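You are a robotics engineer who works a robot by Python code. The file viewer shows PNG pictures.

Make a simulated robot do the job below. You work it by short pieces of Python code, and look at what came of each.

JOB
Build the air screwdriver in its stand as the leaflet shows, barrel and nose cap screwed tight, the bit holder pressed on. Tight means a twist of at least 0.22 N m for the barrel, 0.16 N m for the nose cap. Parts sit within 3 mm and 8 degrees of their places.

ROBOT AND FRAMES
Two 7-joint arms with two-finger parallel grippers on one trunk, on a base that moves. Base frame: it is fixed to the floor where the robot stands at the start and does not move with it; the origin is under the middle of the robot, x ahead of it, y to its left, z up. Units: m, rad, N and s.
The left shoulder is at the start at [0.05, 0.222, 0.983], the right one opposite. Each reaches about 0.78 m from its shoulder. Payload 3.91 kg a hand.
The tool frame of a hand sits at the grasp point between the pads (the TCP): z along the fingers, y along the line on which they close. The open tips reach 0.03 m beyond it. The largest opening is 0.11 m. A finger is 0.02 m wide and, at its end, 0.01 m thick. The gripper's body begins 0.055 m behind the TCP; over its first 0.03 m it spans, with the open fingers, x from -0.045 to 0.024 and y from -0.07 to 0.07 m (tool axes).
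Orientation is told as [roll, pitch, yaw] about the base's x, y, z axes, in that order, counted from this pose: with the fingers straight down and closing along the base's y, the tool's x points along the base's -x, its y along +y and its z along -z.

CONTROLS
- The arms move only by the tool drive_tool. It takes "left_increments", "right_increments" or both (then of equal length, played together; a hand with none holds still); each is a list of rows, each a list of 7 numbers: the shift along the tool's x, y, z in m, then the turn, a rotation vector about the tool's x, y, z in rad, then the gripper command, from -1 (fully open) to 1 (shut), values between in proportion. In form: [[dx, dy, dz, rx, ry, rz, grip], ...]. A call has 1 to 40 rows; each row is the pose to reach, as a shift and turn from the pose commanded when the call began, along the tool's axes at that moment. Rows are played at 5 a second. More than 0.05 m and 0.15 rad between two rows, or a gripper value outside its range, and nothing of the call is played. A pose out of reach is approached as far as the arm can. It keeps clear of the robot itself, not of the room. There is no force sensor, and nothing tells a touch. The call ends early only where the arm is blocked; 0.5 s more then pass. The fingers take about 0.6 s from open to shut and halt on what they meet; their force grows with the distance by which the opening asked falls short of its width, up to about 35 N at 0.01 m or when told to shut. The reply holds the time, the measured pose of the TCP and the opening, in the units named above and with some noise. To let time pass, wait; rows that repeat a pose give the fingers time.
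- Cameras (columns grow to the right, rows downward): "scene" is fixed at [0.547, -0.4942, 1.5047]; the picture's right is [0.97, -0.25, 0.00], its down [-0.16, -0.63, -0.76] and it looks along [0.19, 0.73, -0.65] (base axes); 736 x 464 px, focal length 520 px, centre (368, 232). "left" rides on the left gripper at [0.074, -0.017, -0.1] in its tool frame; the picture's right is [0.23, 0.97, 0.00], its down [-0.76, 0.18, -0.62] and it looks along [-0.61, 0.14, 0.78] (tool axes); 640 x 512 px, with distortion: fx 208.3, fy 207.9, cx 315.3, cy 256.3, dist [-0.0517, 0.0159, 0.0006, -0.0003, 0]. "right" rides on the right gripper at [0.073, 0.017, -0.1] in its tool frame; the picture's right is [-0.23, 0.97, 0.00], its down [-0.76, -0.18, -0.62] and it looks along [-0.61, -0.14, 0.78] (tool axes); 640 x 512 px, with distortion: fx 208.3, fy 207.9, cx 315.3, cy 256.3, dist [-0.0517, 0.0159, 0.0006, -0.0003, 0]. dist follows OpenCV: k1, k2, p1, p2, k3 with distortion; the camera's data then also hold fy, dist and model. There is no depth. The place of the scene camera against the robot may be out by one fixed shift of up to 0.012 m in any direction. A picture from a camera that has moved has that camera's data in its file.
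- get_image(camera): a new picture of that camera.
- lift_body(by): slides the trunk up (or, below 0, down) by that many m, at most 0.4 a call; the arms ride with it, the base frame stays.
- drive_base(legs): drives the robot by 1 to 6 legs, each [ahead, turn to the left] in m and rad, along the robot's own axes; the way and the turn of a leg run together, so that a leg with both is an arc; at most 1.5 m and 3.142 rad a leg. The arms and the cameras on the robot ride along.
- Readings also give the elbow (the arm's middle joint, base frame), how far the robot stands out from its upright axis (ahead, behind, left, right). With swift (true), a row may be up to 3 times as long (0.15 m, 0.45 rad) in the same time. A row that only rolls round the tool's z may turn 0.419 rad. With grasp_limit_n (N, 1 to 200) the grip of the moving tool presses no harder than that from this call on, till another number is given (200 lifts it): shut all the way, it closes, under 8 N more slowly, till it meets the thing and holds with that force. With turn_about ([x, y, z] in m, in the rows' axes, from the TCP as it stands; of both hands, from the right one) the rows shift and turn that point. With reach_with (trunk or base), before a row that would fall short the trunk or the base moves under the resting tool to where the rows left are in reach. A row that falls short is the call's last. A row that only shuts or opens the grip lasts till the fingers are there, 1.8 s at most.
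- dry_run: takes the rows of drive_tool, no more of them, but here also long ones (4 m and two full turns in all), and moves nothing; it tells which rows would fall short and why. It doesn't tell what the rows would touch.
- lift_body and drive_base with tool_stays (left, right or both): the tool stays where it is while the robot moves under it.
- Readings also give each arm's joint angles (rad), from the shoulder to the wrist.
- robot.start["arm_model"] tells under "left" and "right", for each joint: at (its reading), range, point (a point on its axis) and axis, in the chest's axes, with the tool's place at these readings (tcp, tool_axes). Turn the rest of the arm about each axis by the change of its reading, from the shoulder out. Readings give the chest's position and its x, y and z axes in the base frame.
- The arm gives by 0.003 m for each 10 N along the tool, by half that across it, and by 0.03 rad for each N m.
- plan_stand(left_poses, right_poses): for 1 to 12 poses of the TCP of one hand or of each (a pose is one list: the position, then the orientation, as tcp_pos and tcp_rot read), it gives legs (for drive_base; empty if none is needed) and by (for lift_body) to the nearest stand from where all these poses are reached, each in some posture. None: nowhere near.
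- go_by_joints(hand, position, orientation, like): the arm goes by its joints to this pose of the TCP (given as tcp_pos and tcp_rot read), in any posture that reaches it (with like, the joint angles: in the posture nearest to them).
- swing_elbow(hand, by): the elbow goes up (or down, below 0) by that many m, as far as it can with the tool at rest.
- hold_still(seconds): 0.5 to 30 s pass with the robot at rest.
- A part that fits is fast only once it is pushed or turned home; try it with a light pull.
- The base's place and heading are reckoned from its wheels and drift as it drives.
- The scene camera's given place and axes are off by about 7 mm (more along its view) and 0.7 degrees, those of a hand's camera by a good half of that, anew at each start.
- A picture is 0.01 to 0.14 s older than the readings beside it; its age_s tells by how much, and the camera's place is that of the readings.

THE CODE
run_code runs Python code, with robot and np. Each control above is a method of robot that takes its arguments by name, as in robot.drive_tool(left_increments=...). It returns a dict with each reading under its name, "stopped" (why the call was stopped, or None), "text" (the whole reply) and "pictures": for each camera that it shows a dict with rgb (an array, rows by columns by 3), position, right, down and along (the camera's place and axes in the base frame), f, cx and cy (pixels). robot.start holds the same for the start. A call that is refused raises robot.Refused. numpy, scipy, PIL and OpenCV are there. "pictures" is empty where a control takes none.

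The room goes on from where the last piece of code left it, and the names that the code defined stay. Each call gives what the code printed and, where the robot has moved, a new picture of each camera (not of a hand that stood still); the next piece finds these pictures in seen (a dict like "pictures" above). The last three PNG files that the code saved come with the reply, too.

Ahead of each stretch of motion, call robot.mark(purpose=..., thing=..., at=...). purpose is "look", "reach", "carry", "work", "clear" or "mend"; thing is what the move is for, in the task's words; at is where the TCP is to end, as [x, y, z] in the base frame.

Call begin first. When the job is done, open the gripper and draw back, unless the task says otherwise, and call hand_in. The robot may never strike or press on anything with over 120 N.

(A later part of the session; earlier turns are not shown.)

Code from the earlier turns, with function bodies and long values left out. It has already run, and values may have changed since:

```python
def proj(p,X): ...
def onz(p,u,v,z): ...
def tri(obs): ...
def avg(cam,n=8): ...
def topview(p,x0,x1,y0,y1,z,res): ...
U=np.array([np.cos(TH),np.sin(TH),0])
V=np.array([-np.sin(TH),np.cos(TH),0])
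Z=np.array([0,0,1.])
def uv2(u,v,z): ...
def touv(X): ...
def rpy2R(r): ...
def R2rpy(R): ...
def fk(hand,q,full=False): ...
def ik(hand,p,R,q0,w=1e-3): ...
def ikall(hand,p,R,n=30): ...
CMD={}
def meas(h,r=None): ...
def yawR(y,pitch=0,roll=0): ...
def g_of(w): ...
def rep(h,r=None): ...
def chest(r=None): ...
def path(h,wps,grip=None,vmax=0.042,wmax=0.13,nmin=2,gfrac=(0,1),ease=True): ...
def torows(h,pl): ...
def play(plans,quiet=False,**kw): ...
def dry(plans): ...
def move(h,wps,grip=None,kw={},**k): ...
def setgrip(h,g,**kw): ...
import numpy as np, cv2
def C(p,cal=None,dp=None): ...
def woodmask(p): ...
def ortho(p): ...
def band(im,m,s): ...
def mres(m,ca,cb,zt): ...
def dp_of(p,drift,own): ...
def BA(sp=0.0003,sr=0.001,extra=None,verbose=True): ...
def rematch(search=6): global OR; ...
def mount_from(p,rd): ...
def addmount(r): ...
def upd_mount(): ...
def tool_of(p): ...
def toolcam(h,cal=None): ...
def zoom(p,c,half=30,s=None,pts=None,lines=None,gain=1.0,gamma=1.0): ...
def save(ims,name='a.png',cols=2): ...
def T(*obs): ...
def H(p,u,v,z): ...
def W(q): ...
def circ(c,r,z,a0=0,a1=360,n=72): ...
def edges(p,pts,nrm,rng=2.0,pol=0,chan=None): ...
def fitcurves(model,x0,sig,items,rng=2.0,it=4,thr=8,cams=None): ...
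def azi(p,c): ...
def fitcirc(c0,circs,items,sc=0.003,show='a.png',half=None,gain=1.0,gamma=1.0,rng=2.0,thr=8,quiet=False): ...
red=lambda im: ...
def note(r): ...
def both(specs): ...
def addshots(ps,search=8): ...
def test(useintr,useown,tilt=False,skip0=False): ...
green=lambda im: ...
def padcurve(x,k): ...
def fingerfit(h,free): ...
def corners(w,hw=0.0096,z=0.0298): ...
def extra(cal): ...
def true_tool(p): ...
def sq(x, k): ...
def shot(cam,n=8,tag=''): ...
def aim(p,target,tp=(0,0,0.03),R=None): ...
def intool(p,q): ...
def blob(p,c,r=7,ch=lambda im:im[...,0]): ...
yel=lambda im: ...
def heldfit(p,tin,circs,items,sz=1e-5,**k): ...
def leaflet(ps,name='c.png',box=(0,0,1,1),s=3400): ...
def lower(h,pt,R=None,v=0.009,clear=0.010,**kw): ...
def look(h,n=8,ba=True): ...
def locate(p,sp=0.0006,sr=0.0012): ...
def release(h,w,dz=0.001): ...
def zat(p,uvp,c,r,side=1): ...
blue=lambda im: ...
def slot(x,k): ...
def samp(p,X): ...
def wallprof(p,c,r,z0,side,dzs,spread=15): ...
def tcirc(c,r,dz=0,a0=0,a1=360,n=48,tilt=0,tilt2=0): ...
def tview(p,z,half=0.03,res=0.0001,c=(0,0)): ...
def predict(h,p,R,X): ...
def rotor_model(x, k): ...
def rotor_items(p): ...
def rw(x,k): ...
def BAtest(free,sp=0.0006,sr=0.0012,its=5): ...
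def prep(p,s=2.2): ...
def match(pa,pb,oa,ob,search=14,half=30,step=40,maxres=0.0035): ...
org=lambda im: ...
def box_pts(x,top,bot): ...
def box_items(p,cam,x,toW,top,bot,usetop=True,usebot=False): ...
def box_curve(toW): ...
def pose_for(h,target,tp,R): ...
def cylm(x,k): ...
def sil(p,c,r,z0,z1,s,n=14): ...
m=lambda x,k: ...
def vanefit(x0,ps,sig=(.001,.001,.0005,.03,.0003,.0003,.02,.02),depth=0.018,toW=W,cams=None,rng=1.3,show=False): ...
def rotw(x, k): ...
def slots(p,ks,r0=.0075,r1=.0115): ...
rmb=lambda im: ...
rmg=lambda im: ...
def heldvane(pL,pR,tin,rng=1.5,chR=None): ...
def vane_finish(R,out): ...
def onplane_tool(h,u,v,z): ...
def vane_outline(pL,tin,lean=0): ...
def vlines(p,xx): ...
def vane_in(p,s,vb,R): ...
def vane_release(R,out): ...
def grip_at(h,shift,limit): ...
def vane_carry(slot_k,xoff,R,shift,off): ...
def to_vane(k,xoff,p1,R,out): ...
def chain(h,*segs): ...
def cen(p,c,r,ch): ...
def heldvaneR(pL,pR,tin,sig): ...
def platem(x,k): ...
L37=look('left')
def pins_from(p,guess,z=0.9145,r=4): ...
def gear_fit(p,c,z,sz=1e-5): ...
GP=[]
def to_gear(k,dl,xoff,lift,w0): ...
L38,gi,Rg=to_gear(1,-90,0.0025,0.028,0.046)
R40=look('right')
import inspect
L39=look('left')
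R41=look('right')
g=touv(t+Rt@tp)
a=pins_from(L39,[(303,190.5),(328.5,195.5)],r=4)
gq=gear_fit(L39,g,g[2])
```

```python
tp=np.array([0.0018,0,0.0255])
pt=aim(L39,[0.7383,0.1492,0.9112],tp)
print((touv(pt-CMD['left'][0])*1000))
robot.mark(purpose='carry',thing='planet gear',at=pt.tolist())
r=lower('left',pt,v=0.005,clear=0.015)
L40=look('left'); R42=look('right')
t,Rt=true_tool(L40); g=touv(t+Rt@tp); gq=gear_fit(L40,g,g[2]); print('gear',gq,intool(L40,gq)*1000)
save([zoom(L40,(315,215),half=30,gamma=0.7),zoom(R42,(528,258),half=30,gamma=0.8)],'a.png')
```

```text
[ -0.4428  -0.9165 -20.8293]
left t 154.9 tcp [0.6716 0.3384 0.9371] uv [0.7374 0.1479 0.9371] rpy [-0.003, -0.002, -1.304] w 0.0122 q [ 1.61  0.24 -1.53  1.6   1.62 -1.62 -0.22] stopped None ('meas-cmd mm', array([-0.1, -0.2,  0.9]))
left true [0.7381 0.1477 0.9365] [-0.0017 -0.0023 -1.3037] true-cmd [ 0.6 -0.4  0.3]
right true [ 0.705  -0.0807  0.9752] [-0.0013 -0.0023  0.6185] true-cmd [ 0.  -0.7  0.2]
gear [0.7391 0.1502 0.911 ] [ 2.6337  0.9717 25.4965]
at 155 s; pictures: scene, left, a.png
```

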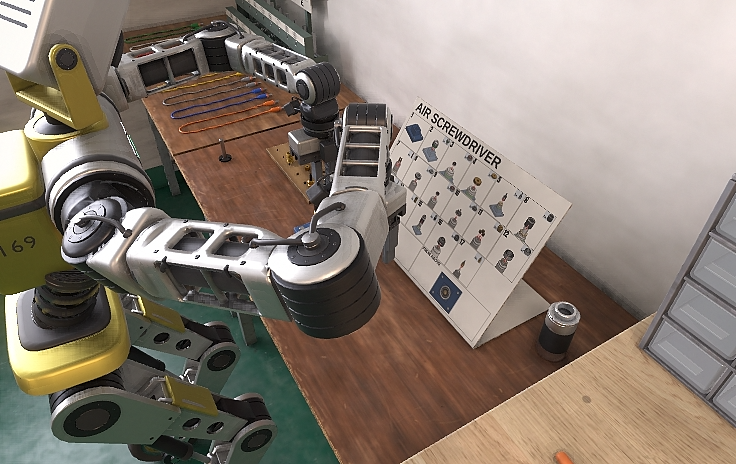

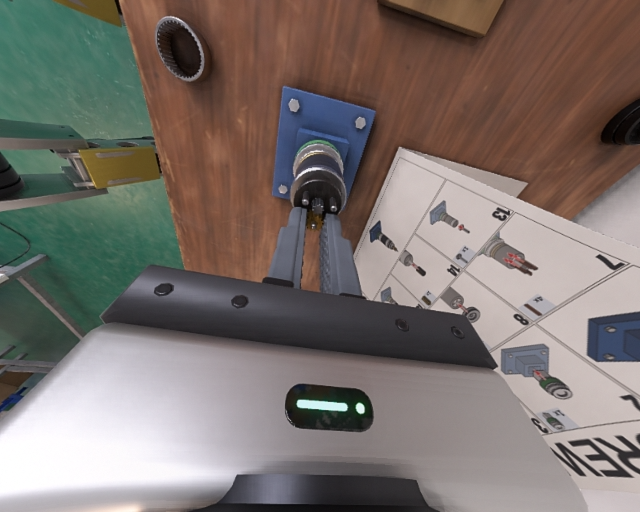

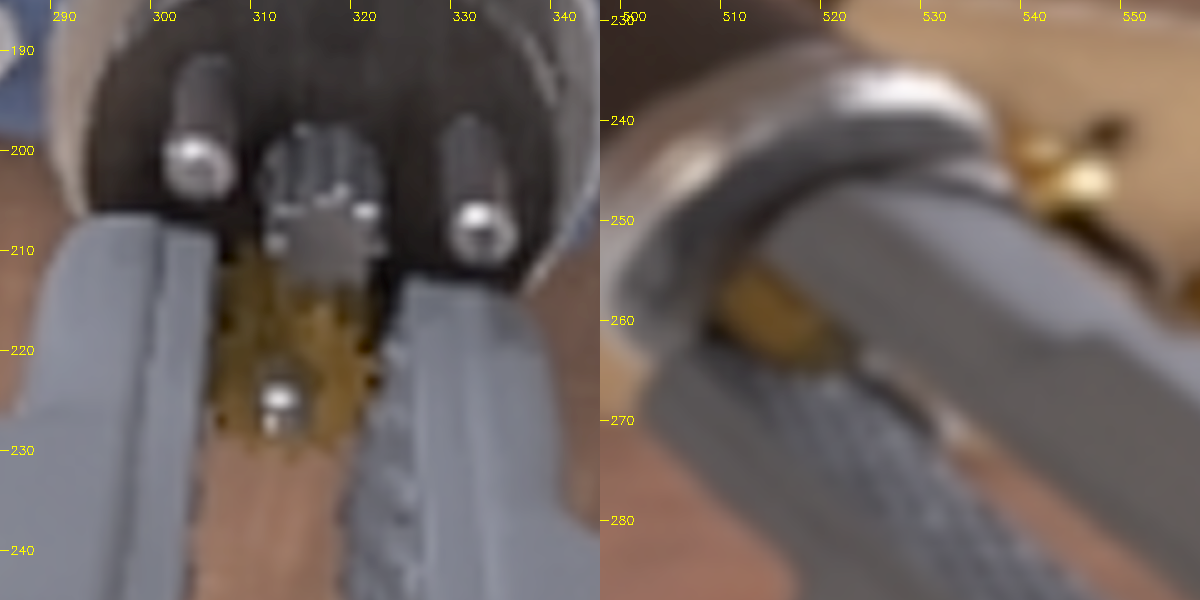

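```python
L41,gi,Rg=to_gear(0,-30,-0.0025,0.014,0.019)
R43=look('right')
save([zoom(L41,(315,235),half=50,gamma=0.8),zoom(R43,(528,258),half=30,gamma=0.8)],'a.png')
```

```text
left t 159.9 tcp [0.7032 0.5417 0.8036] uv [0.8218 0.3355 0.8036] rpy [0.002, 0.005, -0.256] w 0.0219 q [ 1.41  0.6  -1.65  1.42  1.46 -1.39  0.29] stopped None ('meas-cmd mm', array([ 0.6,  1.1, -0.8]))
left true [0.8204 0.3338 0.8046] [ 0.0042  0.002  -0.2578] true-cmd [-0.5 -0.8  0.2]
gear in tool [-3.5405 -0.4753 25.5526]
right true [ 0.7051 -0.0807  0.9752] [-0.0014 -0.0022  0.6186] true-cmd [ 0.1 -0.7  0.2]
at 160 s; pictures: scene, left, a.png
```

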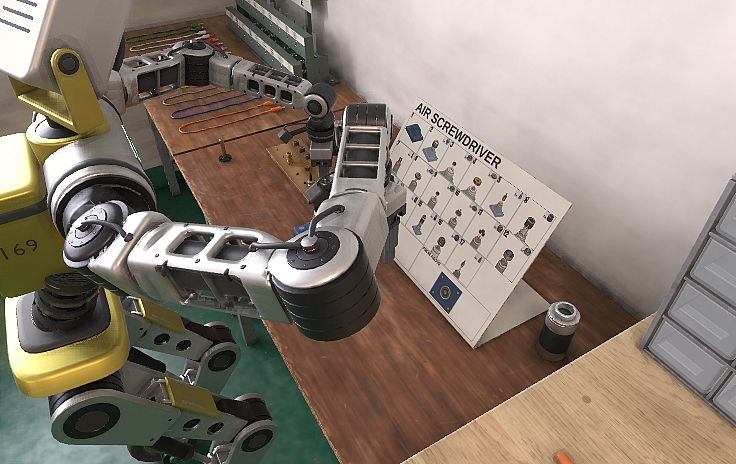

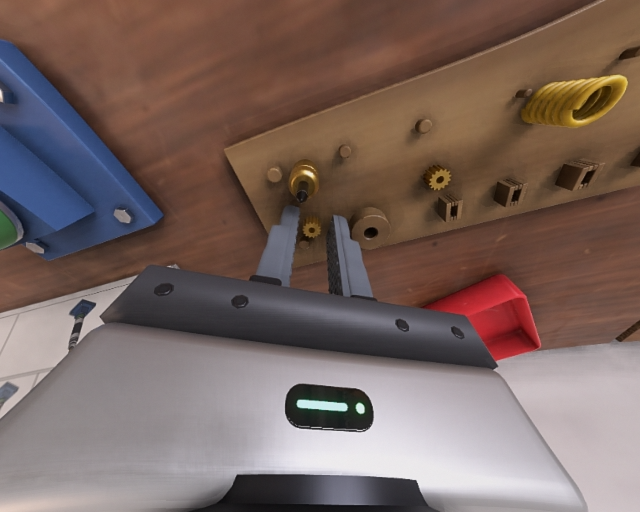

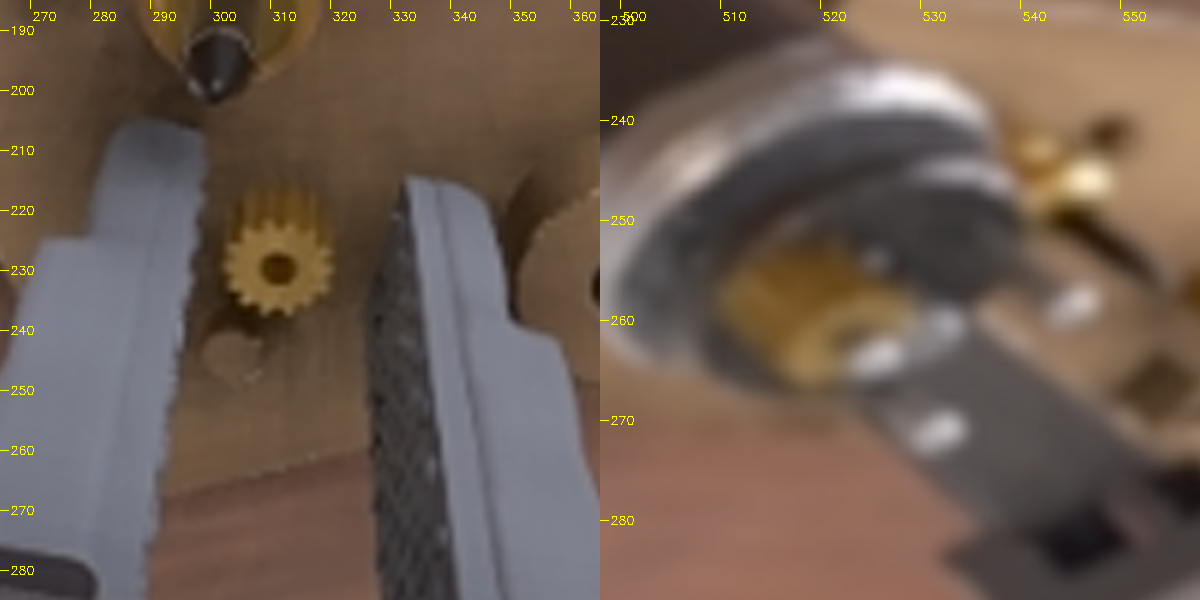

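```python
def carry_gear(gi,shift,pin):
    robot.mark(purpose='reach',thing='planet gear',at=CMD['left'][0].tolist())
    r=grip_at('left',shift,10)
    p0,Rg=CMD['left']
    tp=np.array([gi[0]-shift[0]*0.7,0,gi[2]])
    hov=pose_for('left',[pin[0],pin[1],0.9325],tp,Rg)
    robot.mark(purpose='carry',thing='planet gear',at=(hov-[0,0,0.0215]).tolist())
    mid=0.5*(p0+hov); mid[2]=hov[2]+0.005
    pl=chain('left',dict(wps=[(p0+[0,0,0.012],Rg)],vmax=0.012,ease=False),dict(wps=[(p0+[0,0,0.075]+0.03*(hov-p0)*[1,1,0],Rg),(mid,Rg),(hov+[0,0,0.012]+0.08*(p0-hov)*[1,1,0],Rg),(hov,Rg)],vmax=0.038))
    r=play({'left':pl})
    p=look('left'); t,Rt=true_tool(p); g=touv(t+Rt@tp); gq=gear_fit(p,g,g[2]); print('expected',g,'gear',gq,intool(p,gq)*1000)
    return p,tp,intool(p,gq)
L42,tp,tq=carry_gear(gi,[-0.0008,-0.0005,0],[0.7287,0.1652])
R44=look('right')
save([zoom(L42,(315,215),half=30,gamma=0.7),zoom(R44,(535,262),half=30,gamma=0.8)],'a.png')
```

```text
left t 161.2 tcp [0.7031 0.5399 0.8046] uv [0.8212 0.3338 0.8046] rpy [0.002, 0.005, -0.256] w 0.0119 q [ 1.41  0.6  -1.65  1.41  1.46 -1.39  0.29] stopped None ('meas-cmd mm', array([-0.1,  0. ,  0.2]))
left t 164.1 tcp [0.6559 0.3547 0.9583] uv [0.7265 0.1678 0.9583] rpy [0.0, 0.0, -0.257] w 0.0119 q [ 1.67  0.31 -1.51  1.68  1.67 -1.65  0.84] stopped None ('meas-cmd mm', array([0.8, 0. , 0.2]))
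left true [0.726  0.1672 0.9579] [ 0.0003 -0.001  -0.2561] true-cmd [ 0.3 -0.7 -0.1]
expected [0.7286 0.1657 0.9324] gear [0.7281 0.166  0.9324] [-2.4119 -0.0194 25.5521]
right true [ 0.7051 -0.0807  0.9753] [-0.0016 -0.0023  0.6186] true-cmd [ 0.1 -0.7  0.3]
at 164 s; pictures: scene, left, a.png
```

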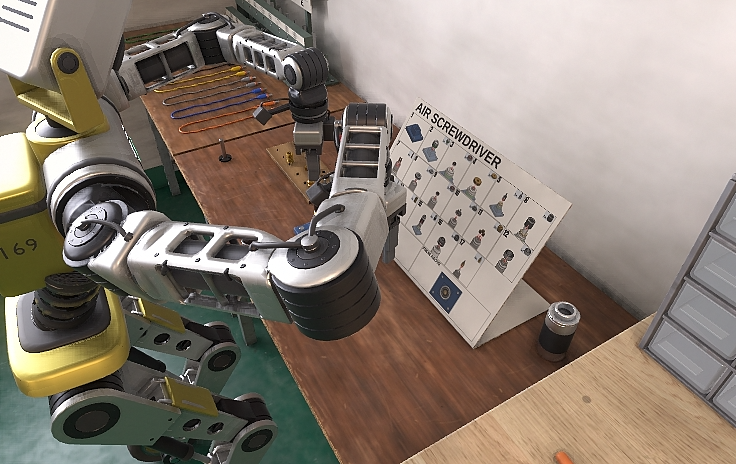

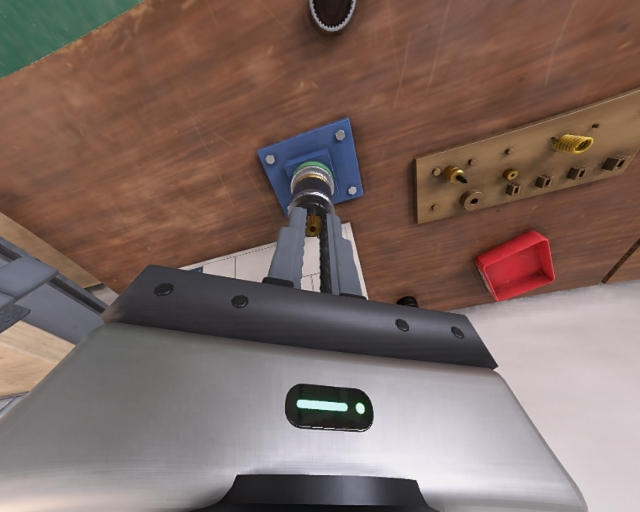

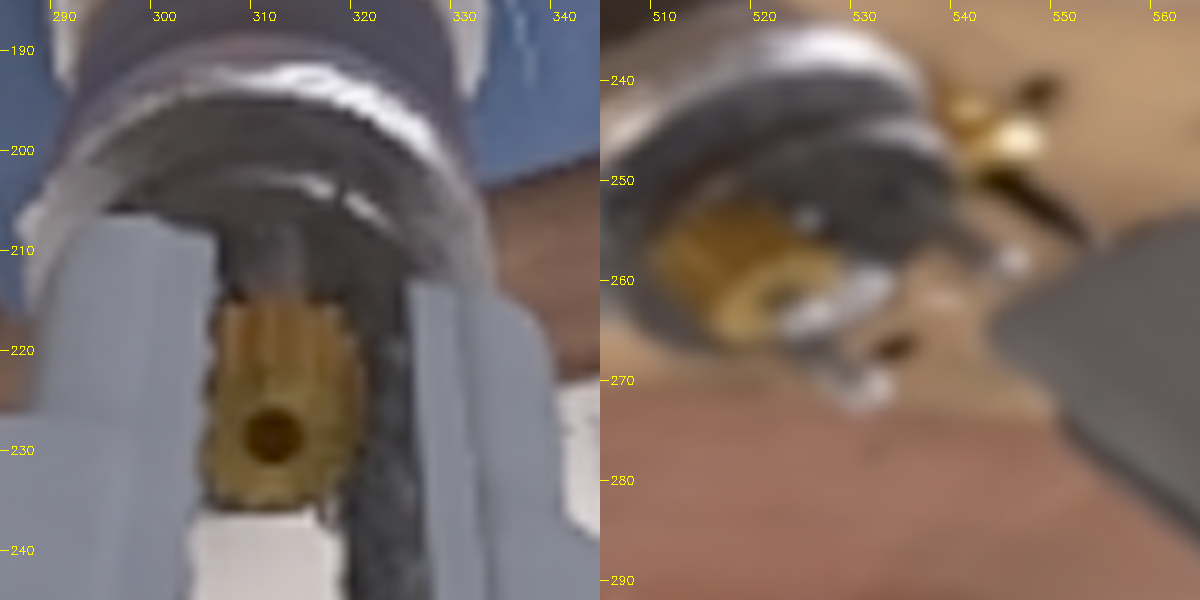

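```python
print('foot',H(L42,312.6,209.3,0.9015), H(L40,304.8,201.5,0.9135),H(L40,333.2,208.2,0.9135))
tp=np.array([-0.0027,0,0.0255])
pt=aim(L42,[0.7287,0.1653,0.9112],tp)
print((touv(pt-CMD['left'][0])*1000))
robot.mark(purpose='carry',thing='planet gear',at=pt.tolist())
r=lower('left',pt,v=0.005,clear=0.015)
L43=look('left'); R45=look('right')
save([zoom(L43,(315,220),half=30,gamma=0.7),zoom(R45,(528,258),half=30,gamma=0.8)],'a.png')
```

```text
foot [0.7282 0.1656 0.9015] [0.7288 0.1652 0.9135] [0.7475 0.1649 0.9135]
[  0.305   -0.5831 -21.2172]
left t 165.8 tcp [0.6551 0.3532 0.938 ] uv [0.7254 0.1666 0.938 ] rpy [-0.002, 0.0, -0.257] w 0.0119 q [ 1.63  0.31 -1.53  1.69  1.64 -1.62  0.85] stopped None ('meas-cmd mm', array([-0.4, -1. ,  1.2]))
left true [0.7258 0.1666 0.9373] [-0.001  -0.0006 -0.2565] true-cmd [-0.2 -0.8  0.5]
right true [ 0.7051 -0.0808  0.9753] [-0.0013 -0.0025  0.6184] true-cmd [ 0.1 -0.8  0.3]
at 166 s; pictures: scene, left, a.png
```

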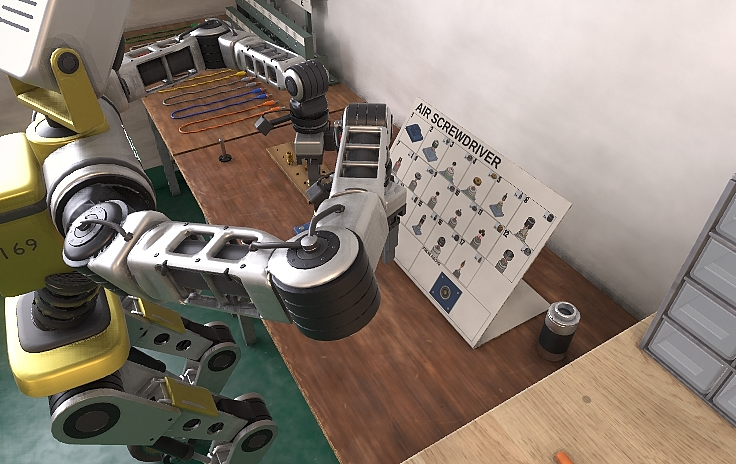

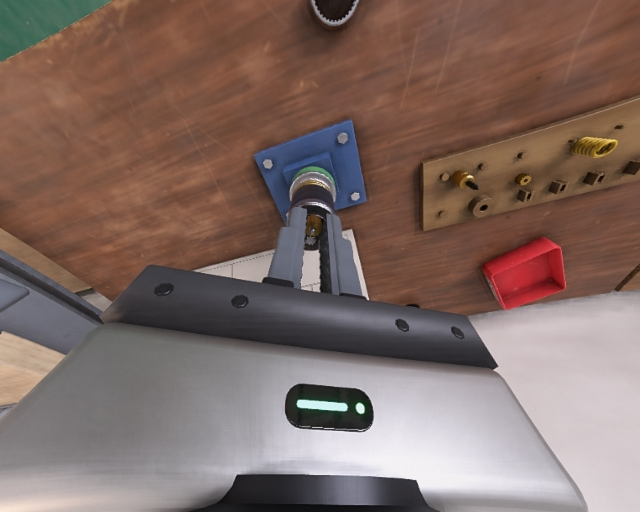

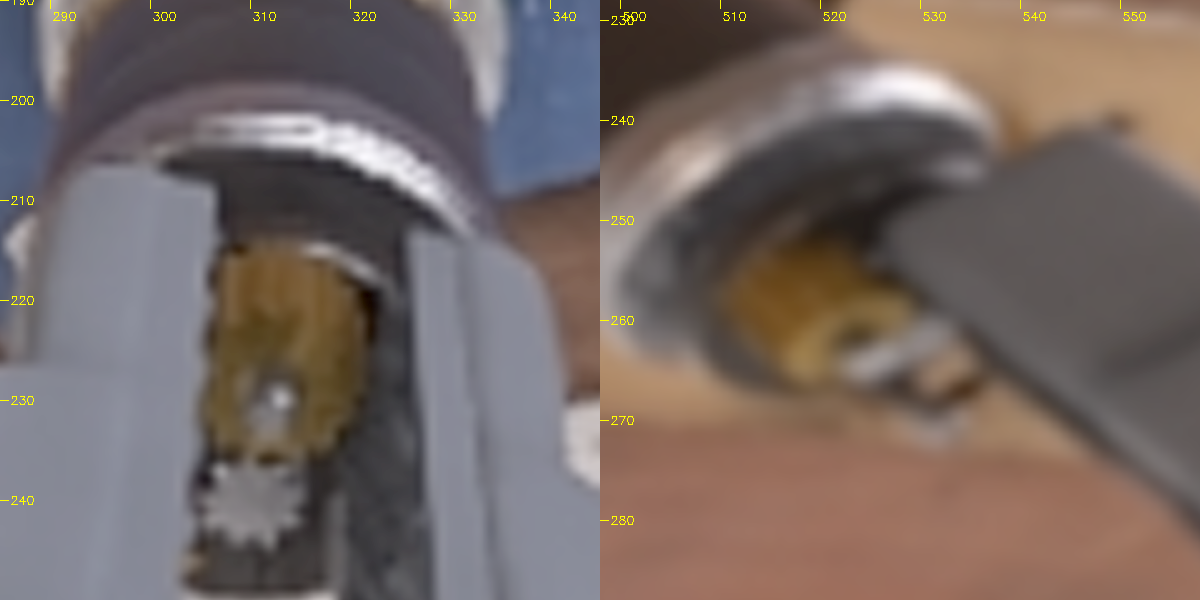

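```python
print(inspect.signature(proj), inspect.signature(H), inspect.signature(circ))
def rect(p,c,z,half=0.04,res=0.00013):
    a=np.arange(-half,half,res); uu,vv=np.meshgrid(c[0]-a,c[1]-a,indexing='ij')
    X=np.stack([uu,vv,np.full(uu.shape,z)],-1).reshape(-1,3); Xb=X@np.array([U,V,Z])
    uv=proj(C(p),Xb).reshape(len(a),len(a),2).astype(np.float32); im=cv2.remap(p['rgb'],uv[...,0],uv[...,1],cv2.INTER_CUBIC)
    f=lambda q:(int(round((c[1]+half-q[1])/res)),int(round((c[0]+half-q[0])/res)))
    return np.ascontiguousarray(im),f
def fingers(im,f,c,dl,xoff,w,col=(0,255,0)):
    a=np.radians(dl); tx=-np.array([np.cos(a),np.sin(a)]); ty=np.array([-np.sin(a),np.cos(a)]); t=np.array(c[:2])-xoff*tx
    for s in (1,-1):
        pts=[t+i*0.01*tx+s*j*ty for i,j in ((-1,w/2),(1,w/2),(1,w/2+0.01),(-1,w/2+0.01))]
        cv2.polylines(im,[np.array([f(q) for q in pts])],True,col,1)
ims=[]
for p in (L38,L41):
    im,f=rect(p,GP[2],0.782); fingers(im,f,GP[2],30,0.0025,0.022); ims.append(im)
save(ims,'a.png')
```

```text
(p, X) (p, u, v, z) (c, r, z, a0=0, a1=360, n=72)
at 166 s; pictures: a.png
```

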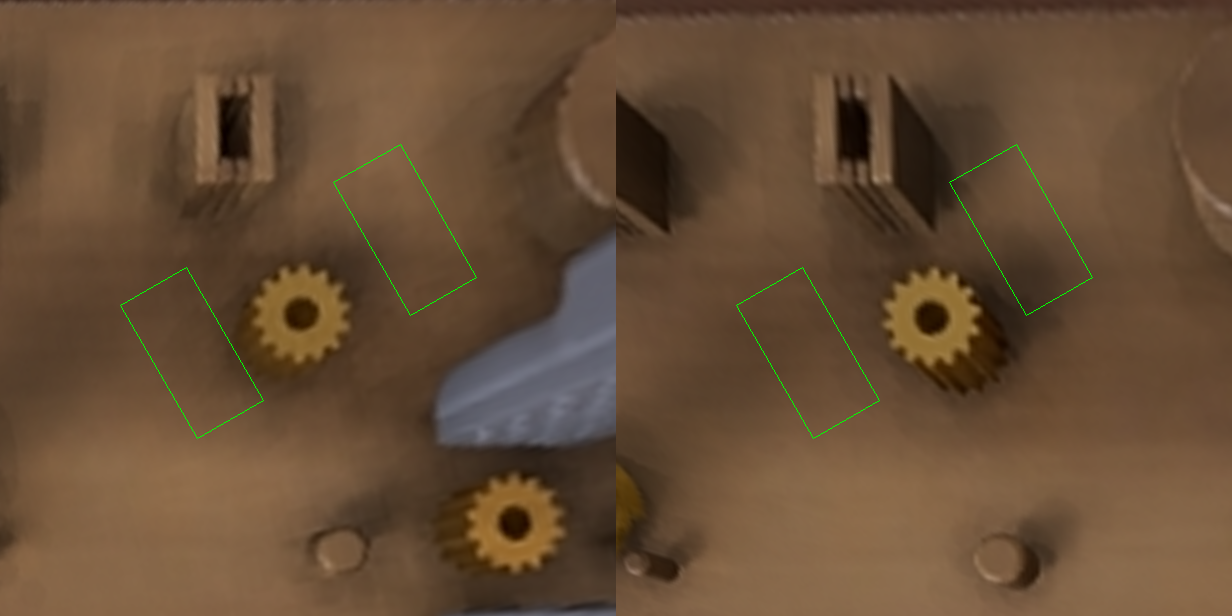

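```python
L44,gi,Rg=to_gear(2,30,0.0028,0.014,0.018)
R46=look('right')
save([zoom(L44,(315,225),half=50,gamma=0.8),zoom(R46,(528,258),half=30,gamma=0.8)],'a.png')
```

```text
left t 171.0 tcp [0.673  0.6223 0.805 ] uv [0.8141 0.4212 0.805 ] rpy [0.0, 0.004, 0.794] w 0.0221 q [ 1.43  0.81 -1.67  1.45  1.5  -1.36  1.17] stopped None ('meas-cmd mm', array([0.1, 1. , 0.6]))
left true [0.8131 0.4185 0.8046] [-0.0003  0.0012  0.7939] true-cmd [-0.7 -1.9  0.2]
gear in tool [ 1.99    0.3217 25.5844]
right true [ 0.7051 -0.0807  0.9752] [-0.0013 -0.0022  0.6185] true-cmd [ 0.1 -0.7  0.2]
at 171 s; pictures: scene, left, a.png
```

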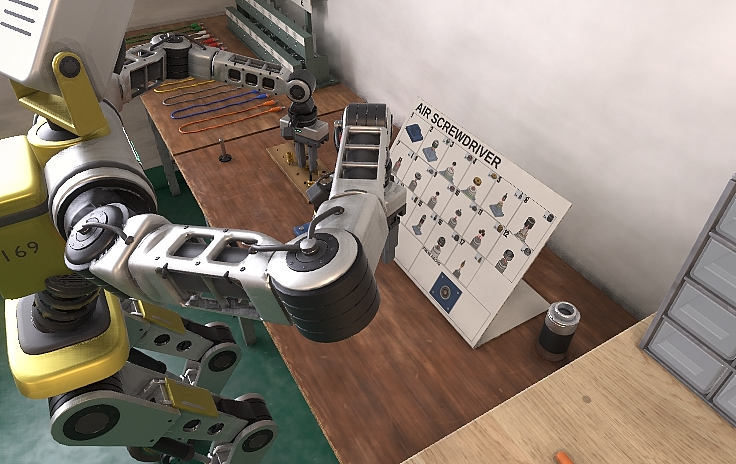

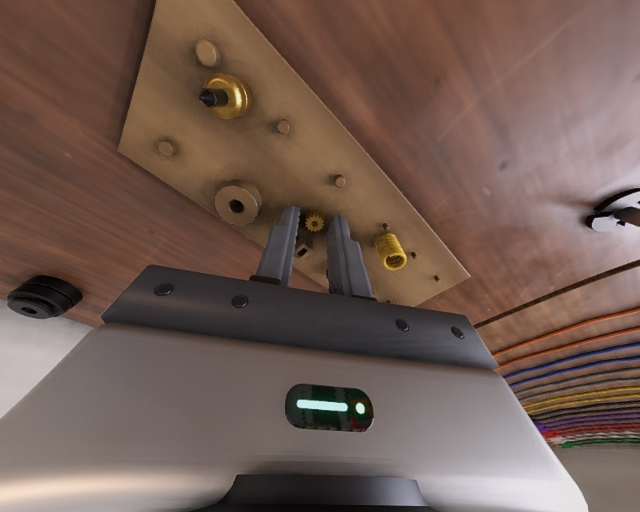

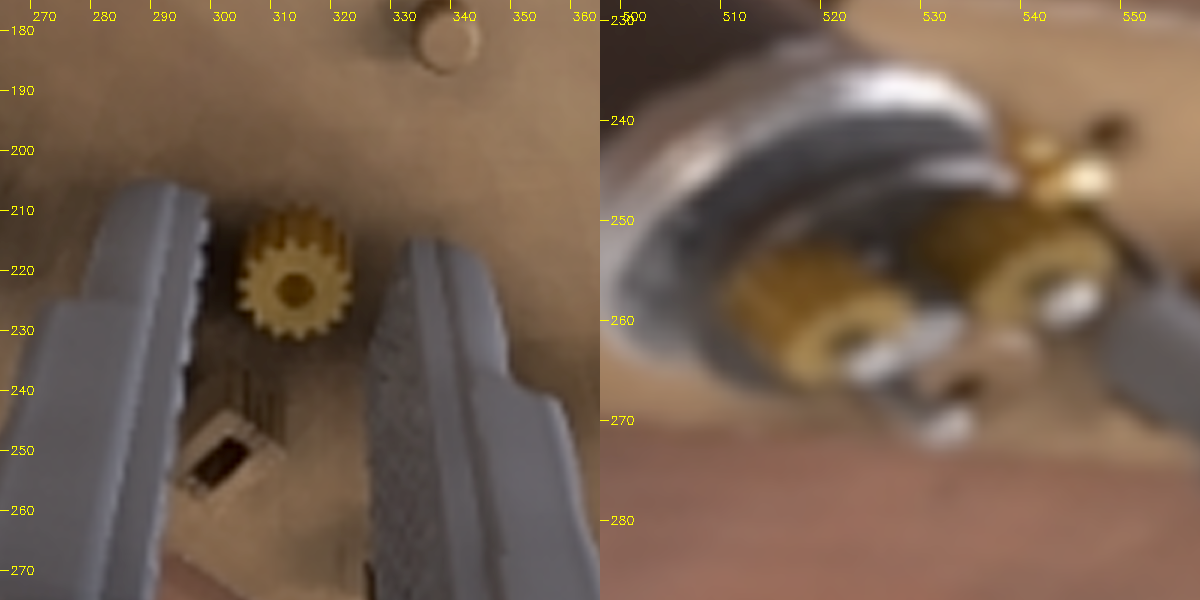

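```python
L45,tp,tq=carry_gear(gi,[-0.0006,0.0003,0],[0.7473,0.1654])
R47=look('right')
save([zoom(L45,(315,205),half=30,gamma=0.7),zoom(R47,(535,262),half=30,gamma=0.8)],'a.png')
```

```text
left t 172.1 tcp [0.6734 0.6214 0.8036] uv [0.8142 0.4203 0.8036] rpy [-0.001, 0.004, 0.794] w 0.0121 q [ 1.43  0.81 -1.67  1.45  1.5  -1.36  1.17] stopped None ('meas-cmd mm', array([ 0.3, -0.6, -0.8]))
left t 175.3 tcp [0.6771 0.36   0.9581] uv [0.7484 0.1673 0.9581] rpy [0.0, 0.002, 0.794] w 0.0121 q [ 1.67  0.29 -1.53  1.58  1.67 -1.64  1.82] stopped None ('meas-cmd mm', array([-0.4, -0.8,  0. ]))
left true [0.748  0.1665 0.9585] [-0.0004 -0.0014  0.794 ] true-cmd [-1.  -1.4  0.4]
expected [0.7459 0.1653 0.9329] gear [0.7457 0.1652 0.9329] [ 2.7237  0.0087 25.584 ]
right true [ 0.7051 -0.0807  0.9751] [-0.0016 -0.002   0.6186] true-cmd [ 0.1 -0.7  0.1]
at 175 s; pictures: scene, left, a.png
```

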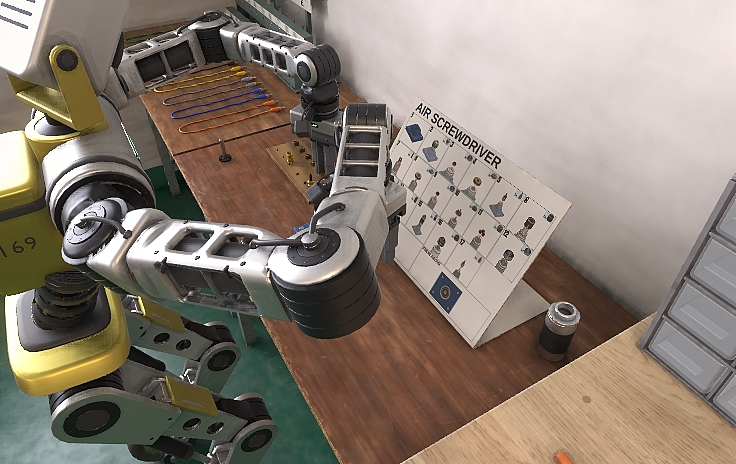

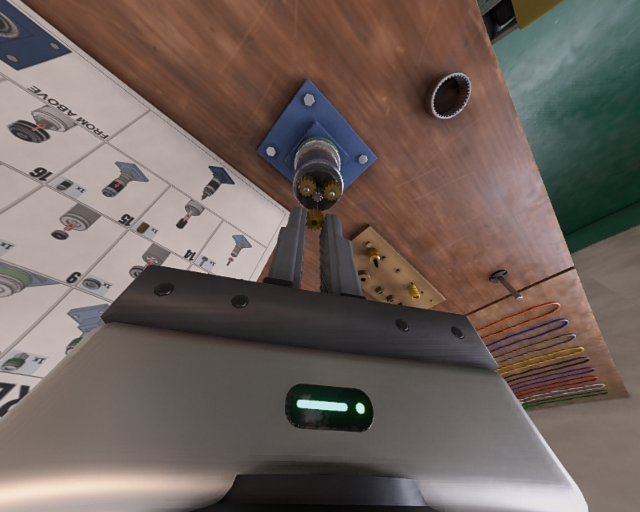

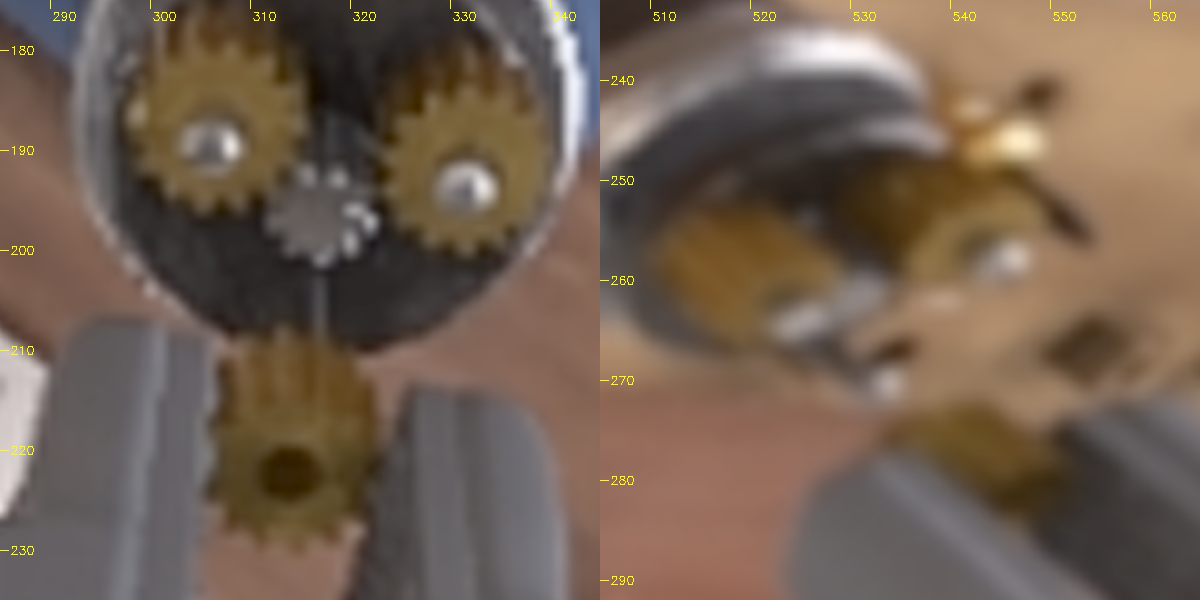

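```python
A=H(L45,306.2,189.5,0.9135); B=H(L45,331.6,193.9,0.9135); print(A,B,'sun',H(L45,317,196.4,0.9097),'foot',H(L45,314.7,204,0.9015))
m=0.5*(A+B)[:2]; d=(B-A)[:2]; n=np.array([d[1],-d[0]]); n/=np.linalg.norm(n); third=m+n*0.01605; print(third)
assert np.linalg.norm(third-[0.7473,0.1654])<0.001
tp=np.array([0.0026,0,0.0255])
tg=0.5*(third+[0.7474,0.1654])
pt=aim(L45,[tg[0],tg[1],0.9112],tp)
print((touv(pt-CMD['left'][0])*1000))
robot.mark(purpose='carry',thing='planet gear',at=pt.tolist())
r=lower('left',pt,v=0.005,clear=0.015)
L46=look('left'); R48=look('right')
save([zoom(L46,(315,210),half=30,gamma=0.7),zoom(R48,(528,258),half=30,gamma=0.8)],'a.png')
```

```text
[0.738  0.15   0.9135] [0.7278 0.1656 0.9135] sun [0.7376 0.1603 0.9097] foot [0.7461 0.1658 0.9015]
[0.7463 0.1666]
Traceback (most recent call last):
  File "code99", line 3, in <module>
    assert np.linalg.norm(third-[0.7473,0.1654])<0.001
           ^^^^^^^^^^^^^^^^^^^^^^^^^^^^^^^^^^^^^^^^^^^
AssertionError
at 175 s; pictures: none, as the robot has not moved
```

```python
pt=aim(L45,[0.7466,0.1662,0.9112],tp if False else np.array([0.0026,0,0.0255]))
print((touv(pt-CMD['left'][0])*1000))
robot.mark(purpose='carry',thing='planet gear',at=pt.tolist())
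r=lower('left',pt,v=0.005,clear=0.015)
L46=look('left'); R48=look('right')
save([zoom(L46,(315,210),half=30,gamma=0.7),zoom(R48,(528,258),half=30,gamma=0.8)],'a.png')
```

```text
[  0.8147   0.9746 -21.7779]
left t 177.1 tcp [0.6779 0.3625 0.9373] uv [0.7498 0.1695 0.9373] rpy [0.0, 0.004, 0.794] w 0.0121 q [ 1.64  0.29 -1.55  1.59  1.64 -1.6   1.81] stopped None ('meas-cmd mm', array([-0.1,  0.6,  1. ]))
left true [0.7496 0.1677 0.937 ] [-0.001   0.0003  0.7934] true-cmd [-0.2 -1.1  0.7]
right true [ 0.705  -0.0807  0.9754] [-0.0015 -0.0025  0.6184] true-cmd [-0.  -0.7  0.4]
at 177 s; pictures: scene, left, a.png
```

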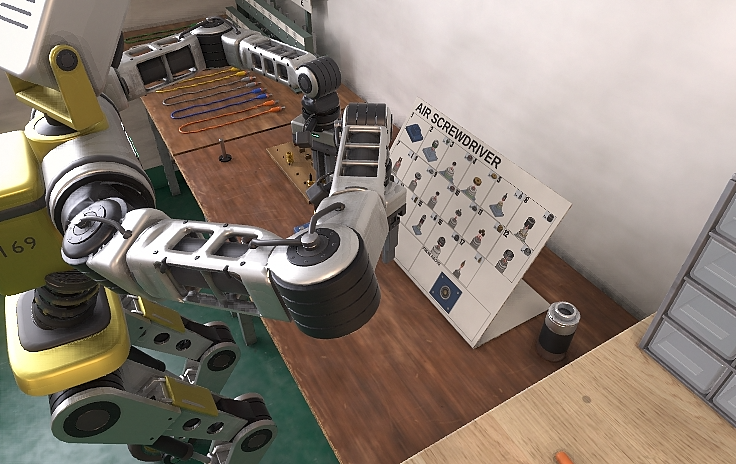

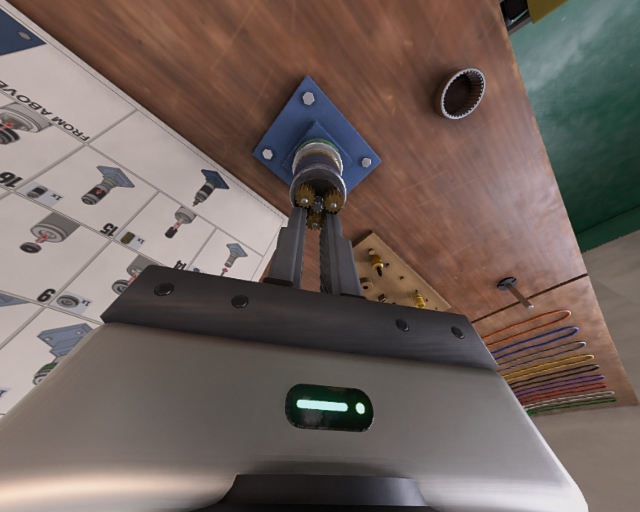

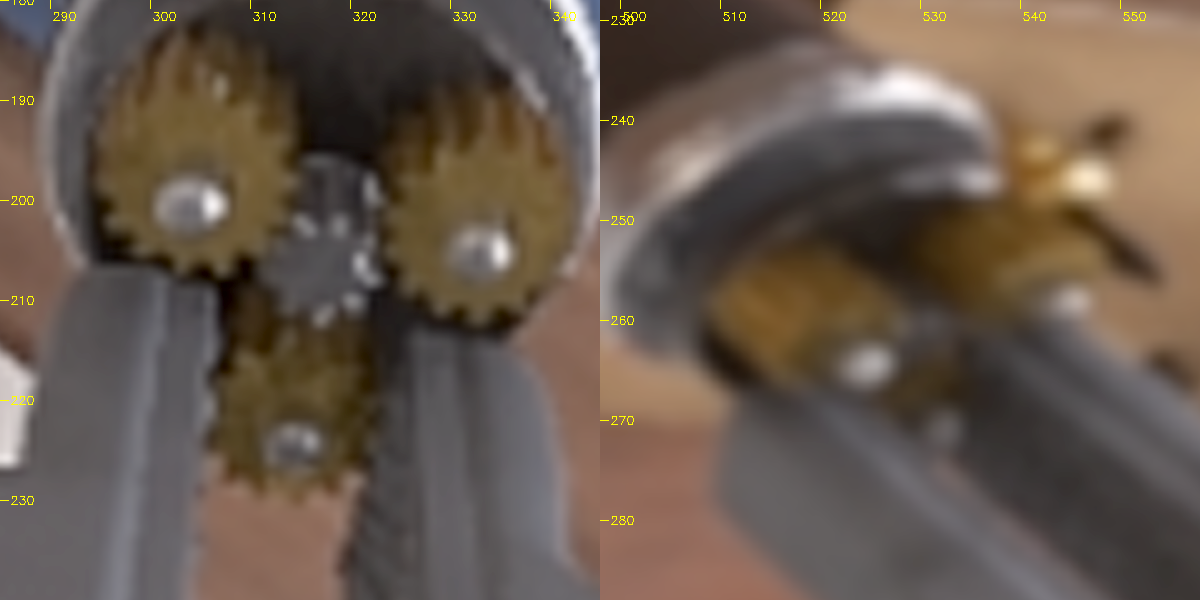

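```python
save([zoom(L39,(193,54),half=40,gamma=0.8),zoom(L40,(182,48),half=40,gamma=0.8),zoom(L45,(451,95),half=40,gamma=0.8),zoom(L46,(461,93),half=40,gamma=0.8)],'a.png')
save([zoom(L45,(140,170),half=140,s=4),zoom(L39,(460,260),half=120,s=4)],'b.png')
```

```text
(ps, name='c.png', box=(0, 0, 1, 1), s=3400)
at 177 s; pictures: a.png
```

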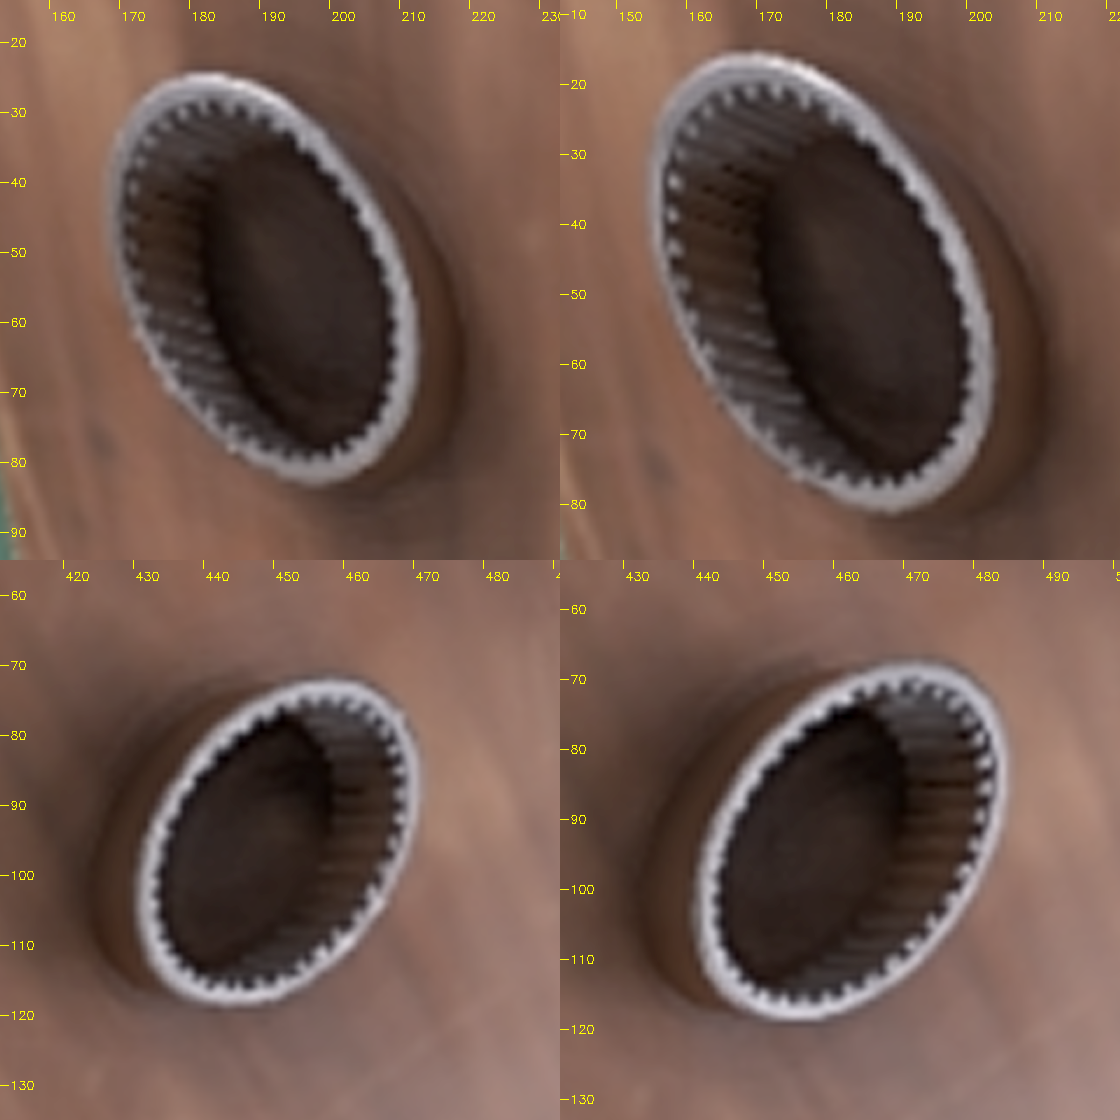

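```python
x=fitcirc([0.593,0.227],[(0.0205,0.778,1e-3,3e-3)],[(p,0,'all',-1) for p in (L39,L40,L45,L46)],show='a.png',rng=2.0)
print(x)
leaflet([L45,L39],'c.png',box=(0,0.3,1,1),s=3400)
```

```text
centre [0.5938 0.2237] sd [0.09 0.05] | dia,z [(np.float64(41.24), np.float64(0.779), np.float64(0.19))] [(0.21, 48), (0.2, 48), (0.2, 48), (0.22, 48)]
[0.5938 0.2237 0.0206 0.779 ]
at 177 s; pictures: a.png, c.png
```

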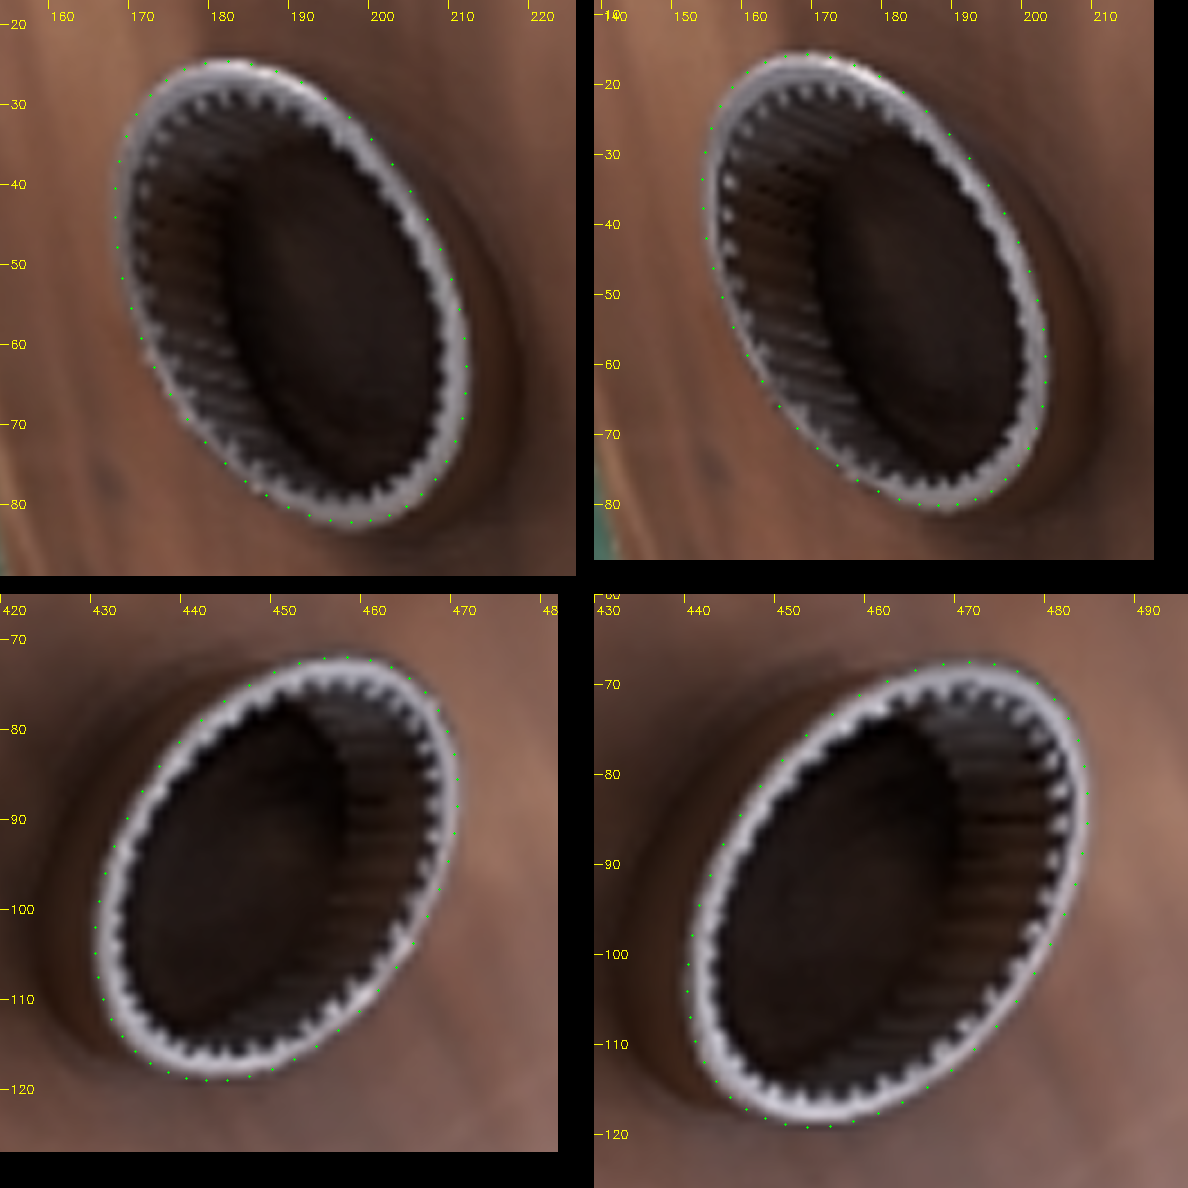

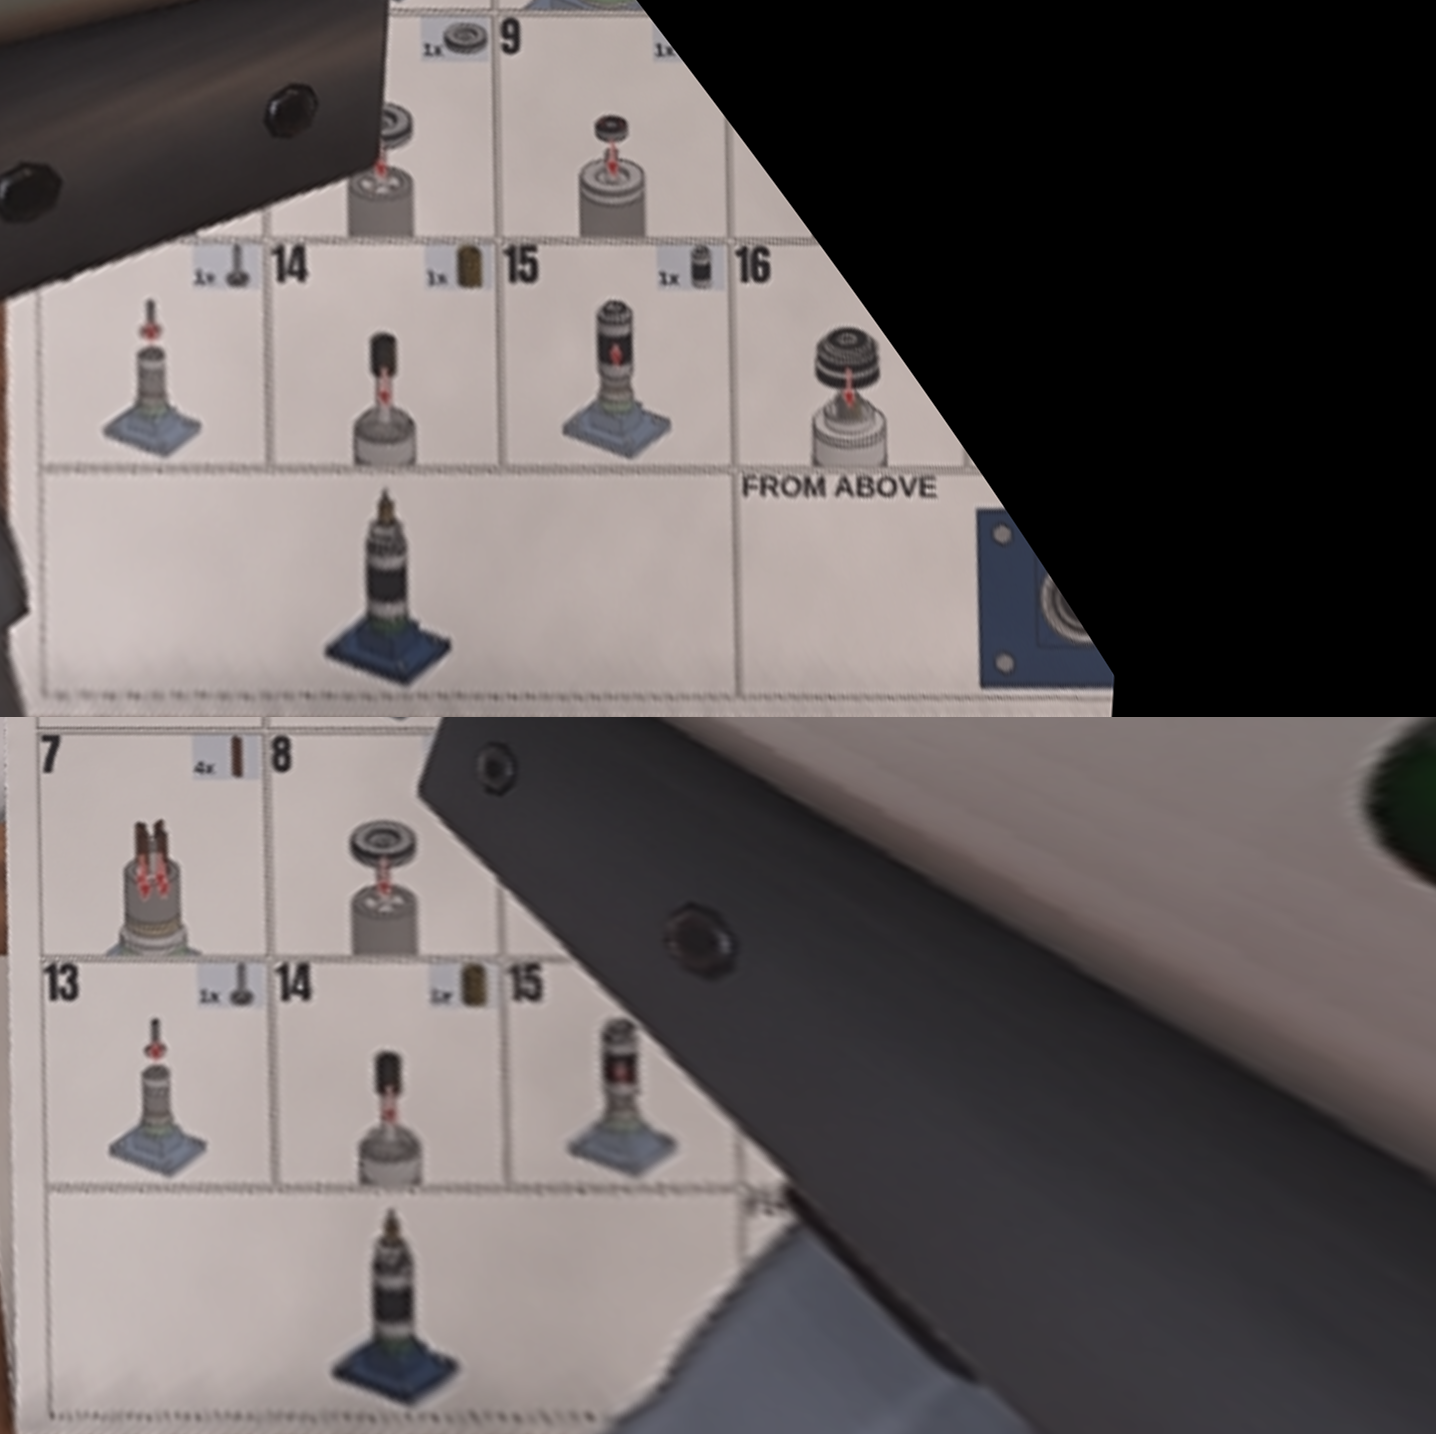

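```python
RING=np.array([0.5938,0.2237,0.779])
ims=[]
for n in ['L1','L2','L3','L5','L16','L44','L45','L46']:
    p=globals()[n]; c=proj(C(p),W([0.654,0.585,0.775])[None])[0]; d=np.linalg.norm(C(p)['position']-W([0.654,0.585,0.775])); print(n,c,d,touv(C(p)['position']))
    ims.append(zoom(p,c,half=25,s=8,gamma=0.7))
save(ims,'a.png',cols=4)
```

```text
L1 [324.7155 125.6298] 0.4821828726496557 [0.608  0.558  1.2542]
L2 [477.0754 149.078 ] 0.31772277365046847 [0.7427 0.4186 1.0307]
L3 [138.7565  51.7686] 0.22196418826823777 [0.775  0.5892 0.961 ]
L5 [35.7512 22.1959] 0.17741644248459756 [0.7752 0.5903 0.9045]
L16 [559.6927  63.1334] 0.32669649575319815 [0.7258 0.3828 1.0214]
L44 [631.3472 223.2426] 0.2724985368384627 [0.7571 0.3694 0.9059]
L45 [499.8672 281.9556] 0.5487765896245589 [0.6918 0.1173 1.0596]
L46 [508.3012 289.5551] 0.5369251570063875 [0.6935 0.1187 1.0382]
at 177 s; pictures: a.png
```

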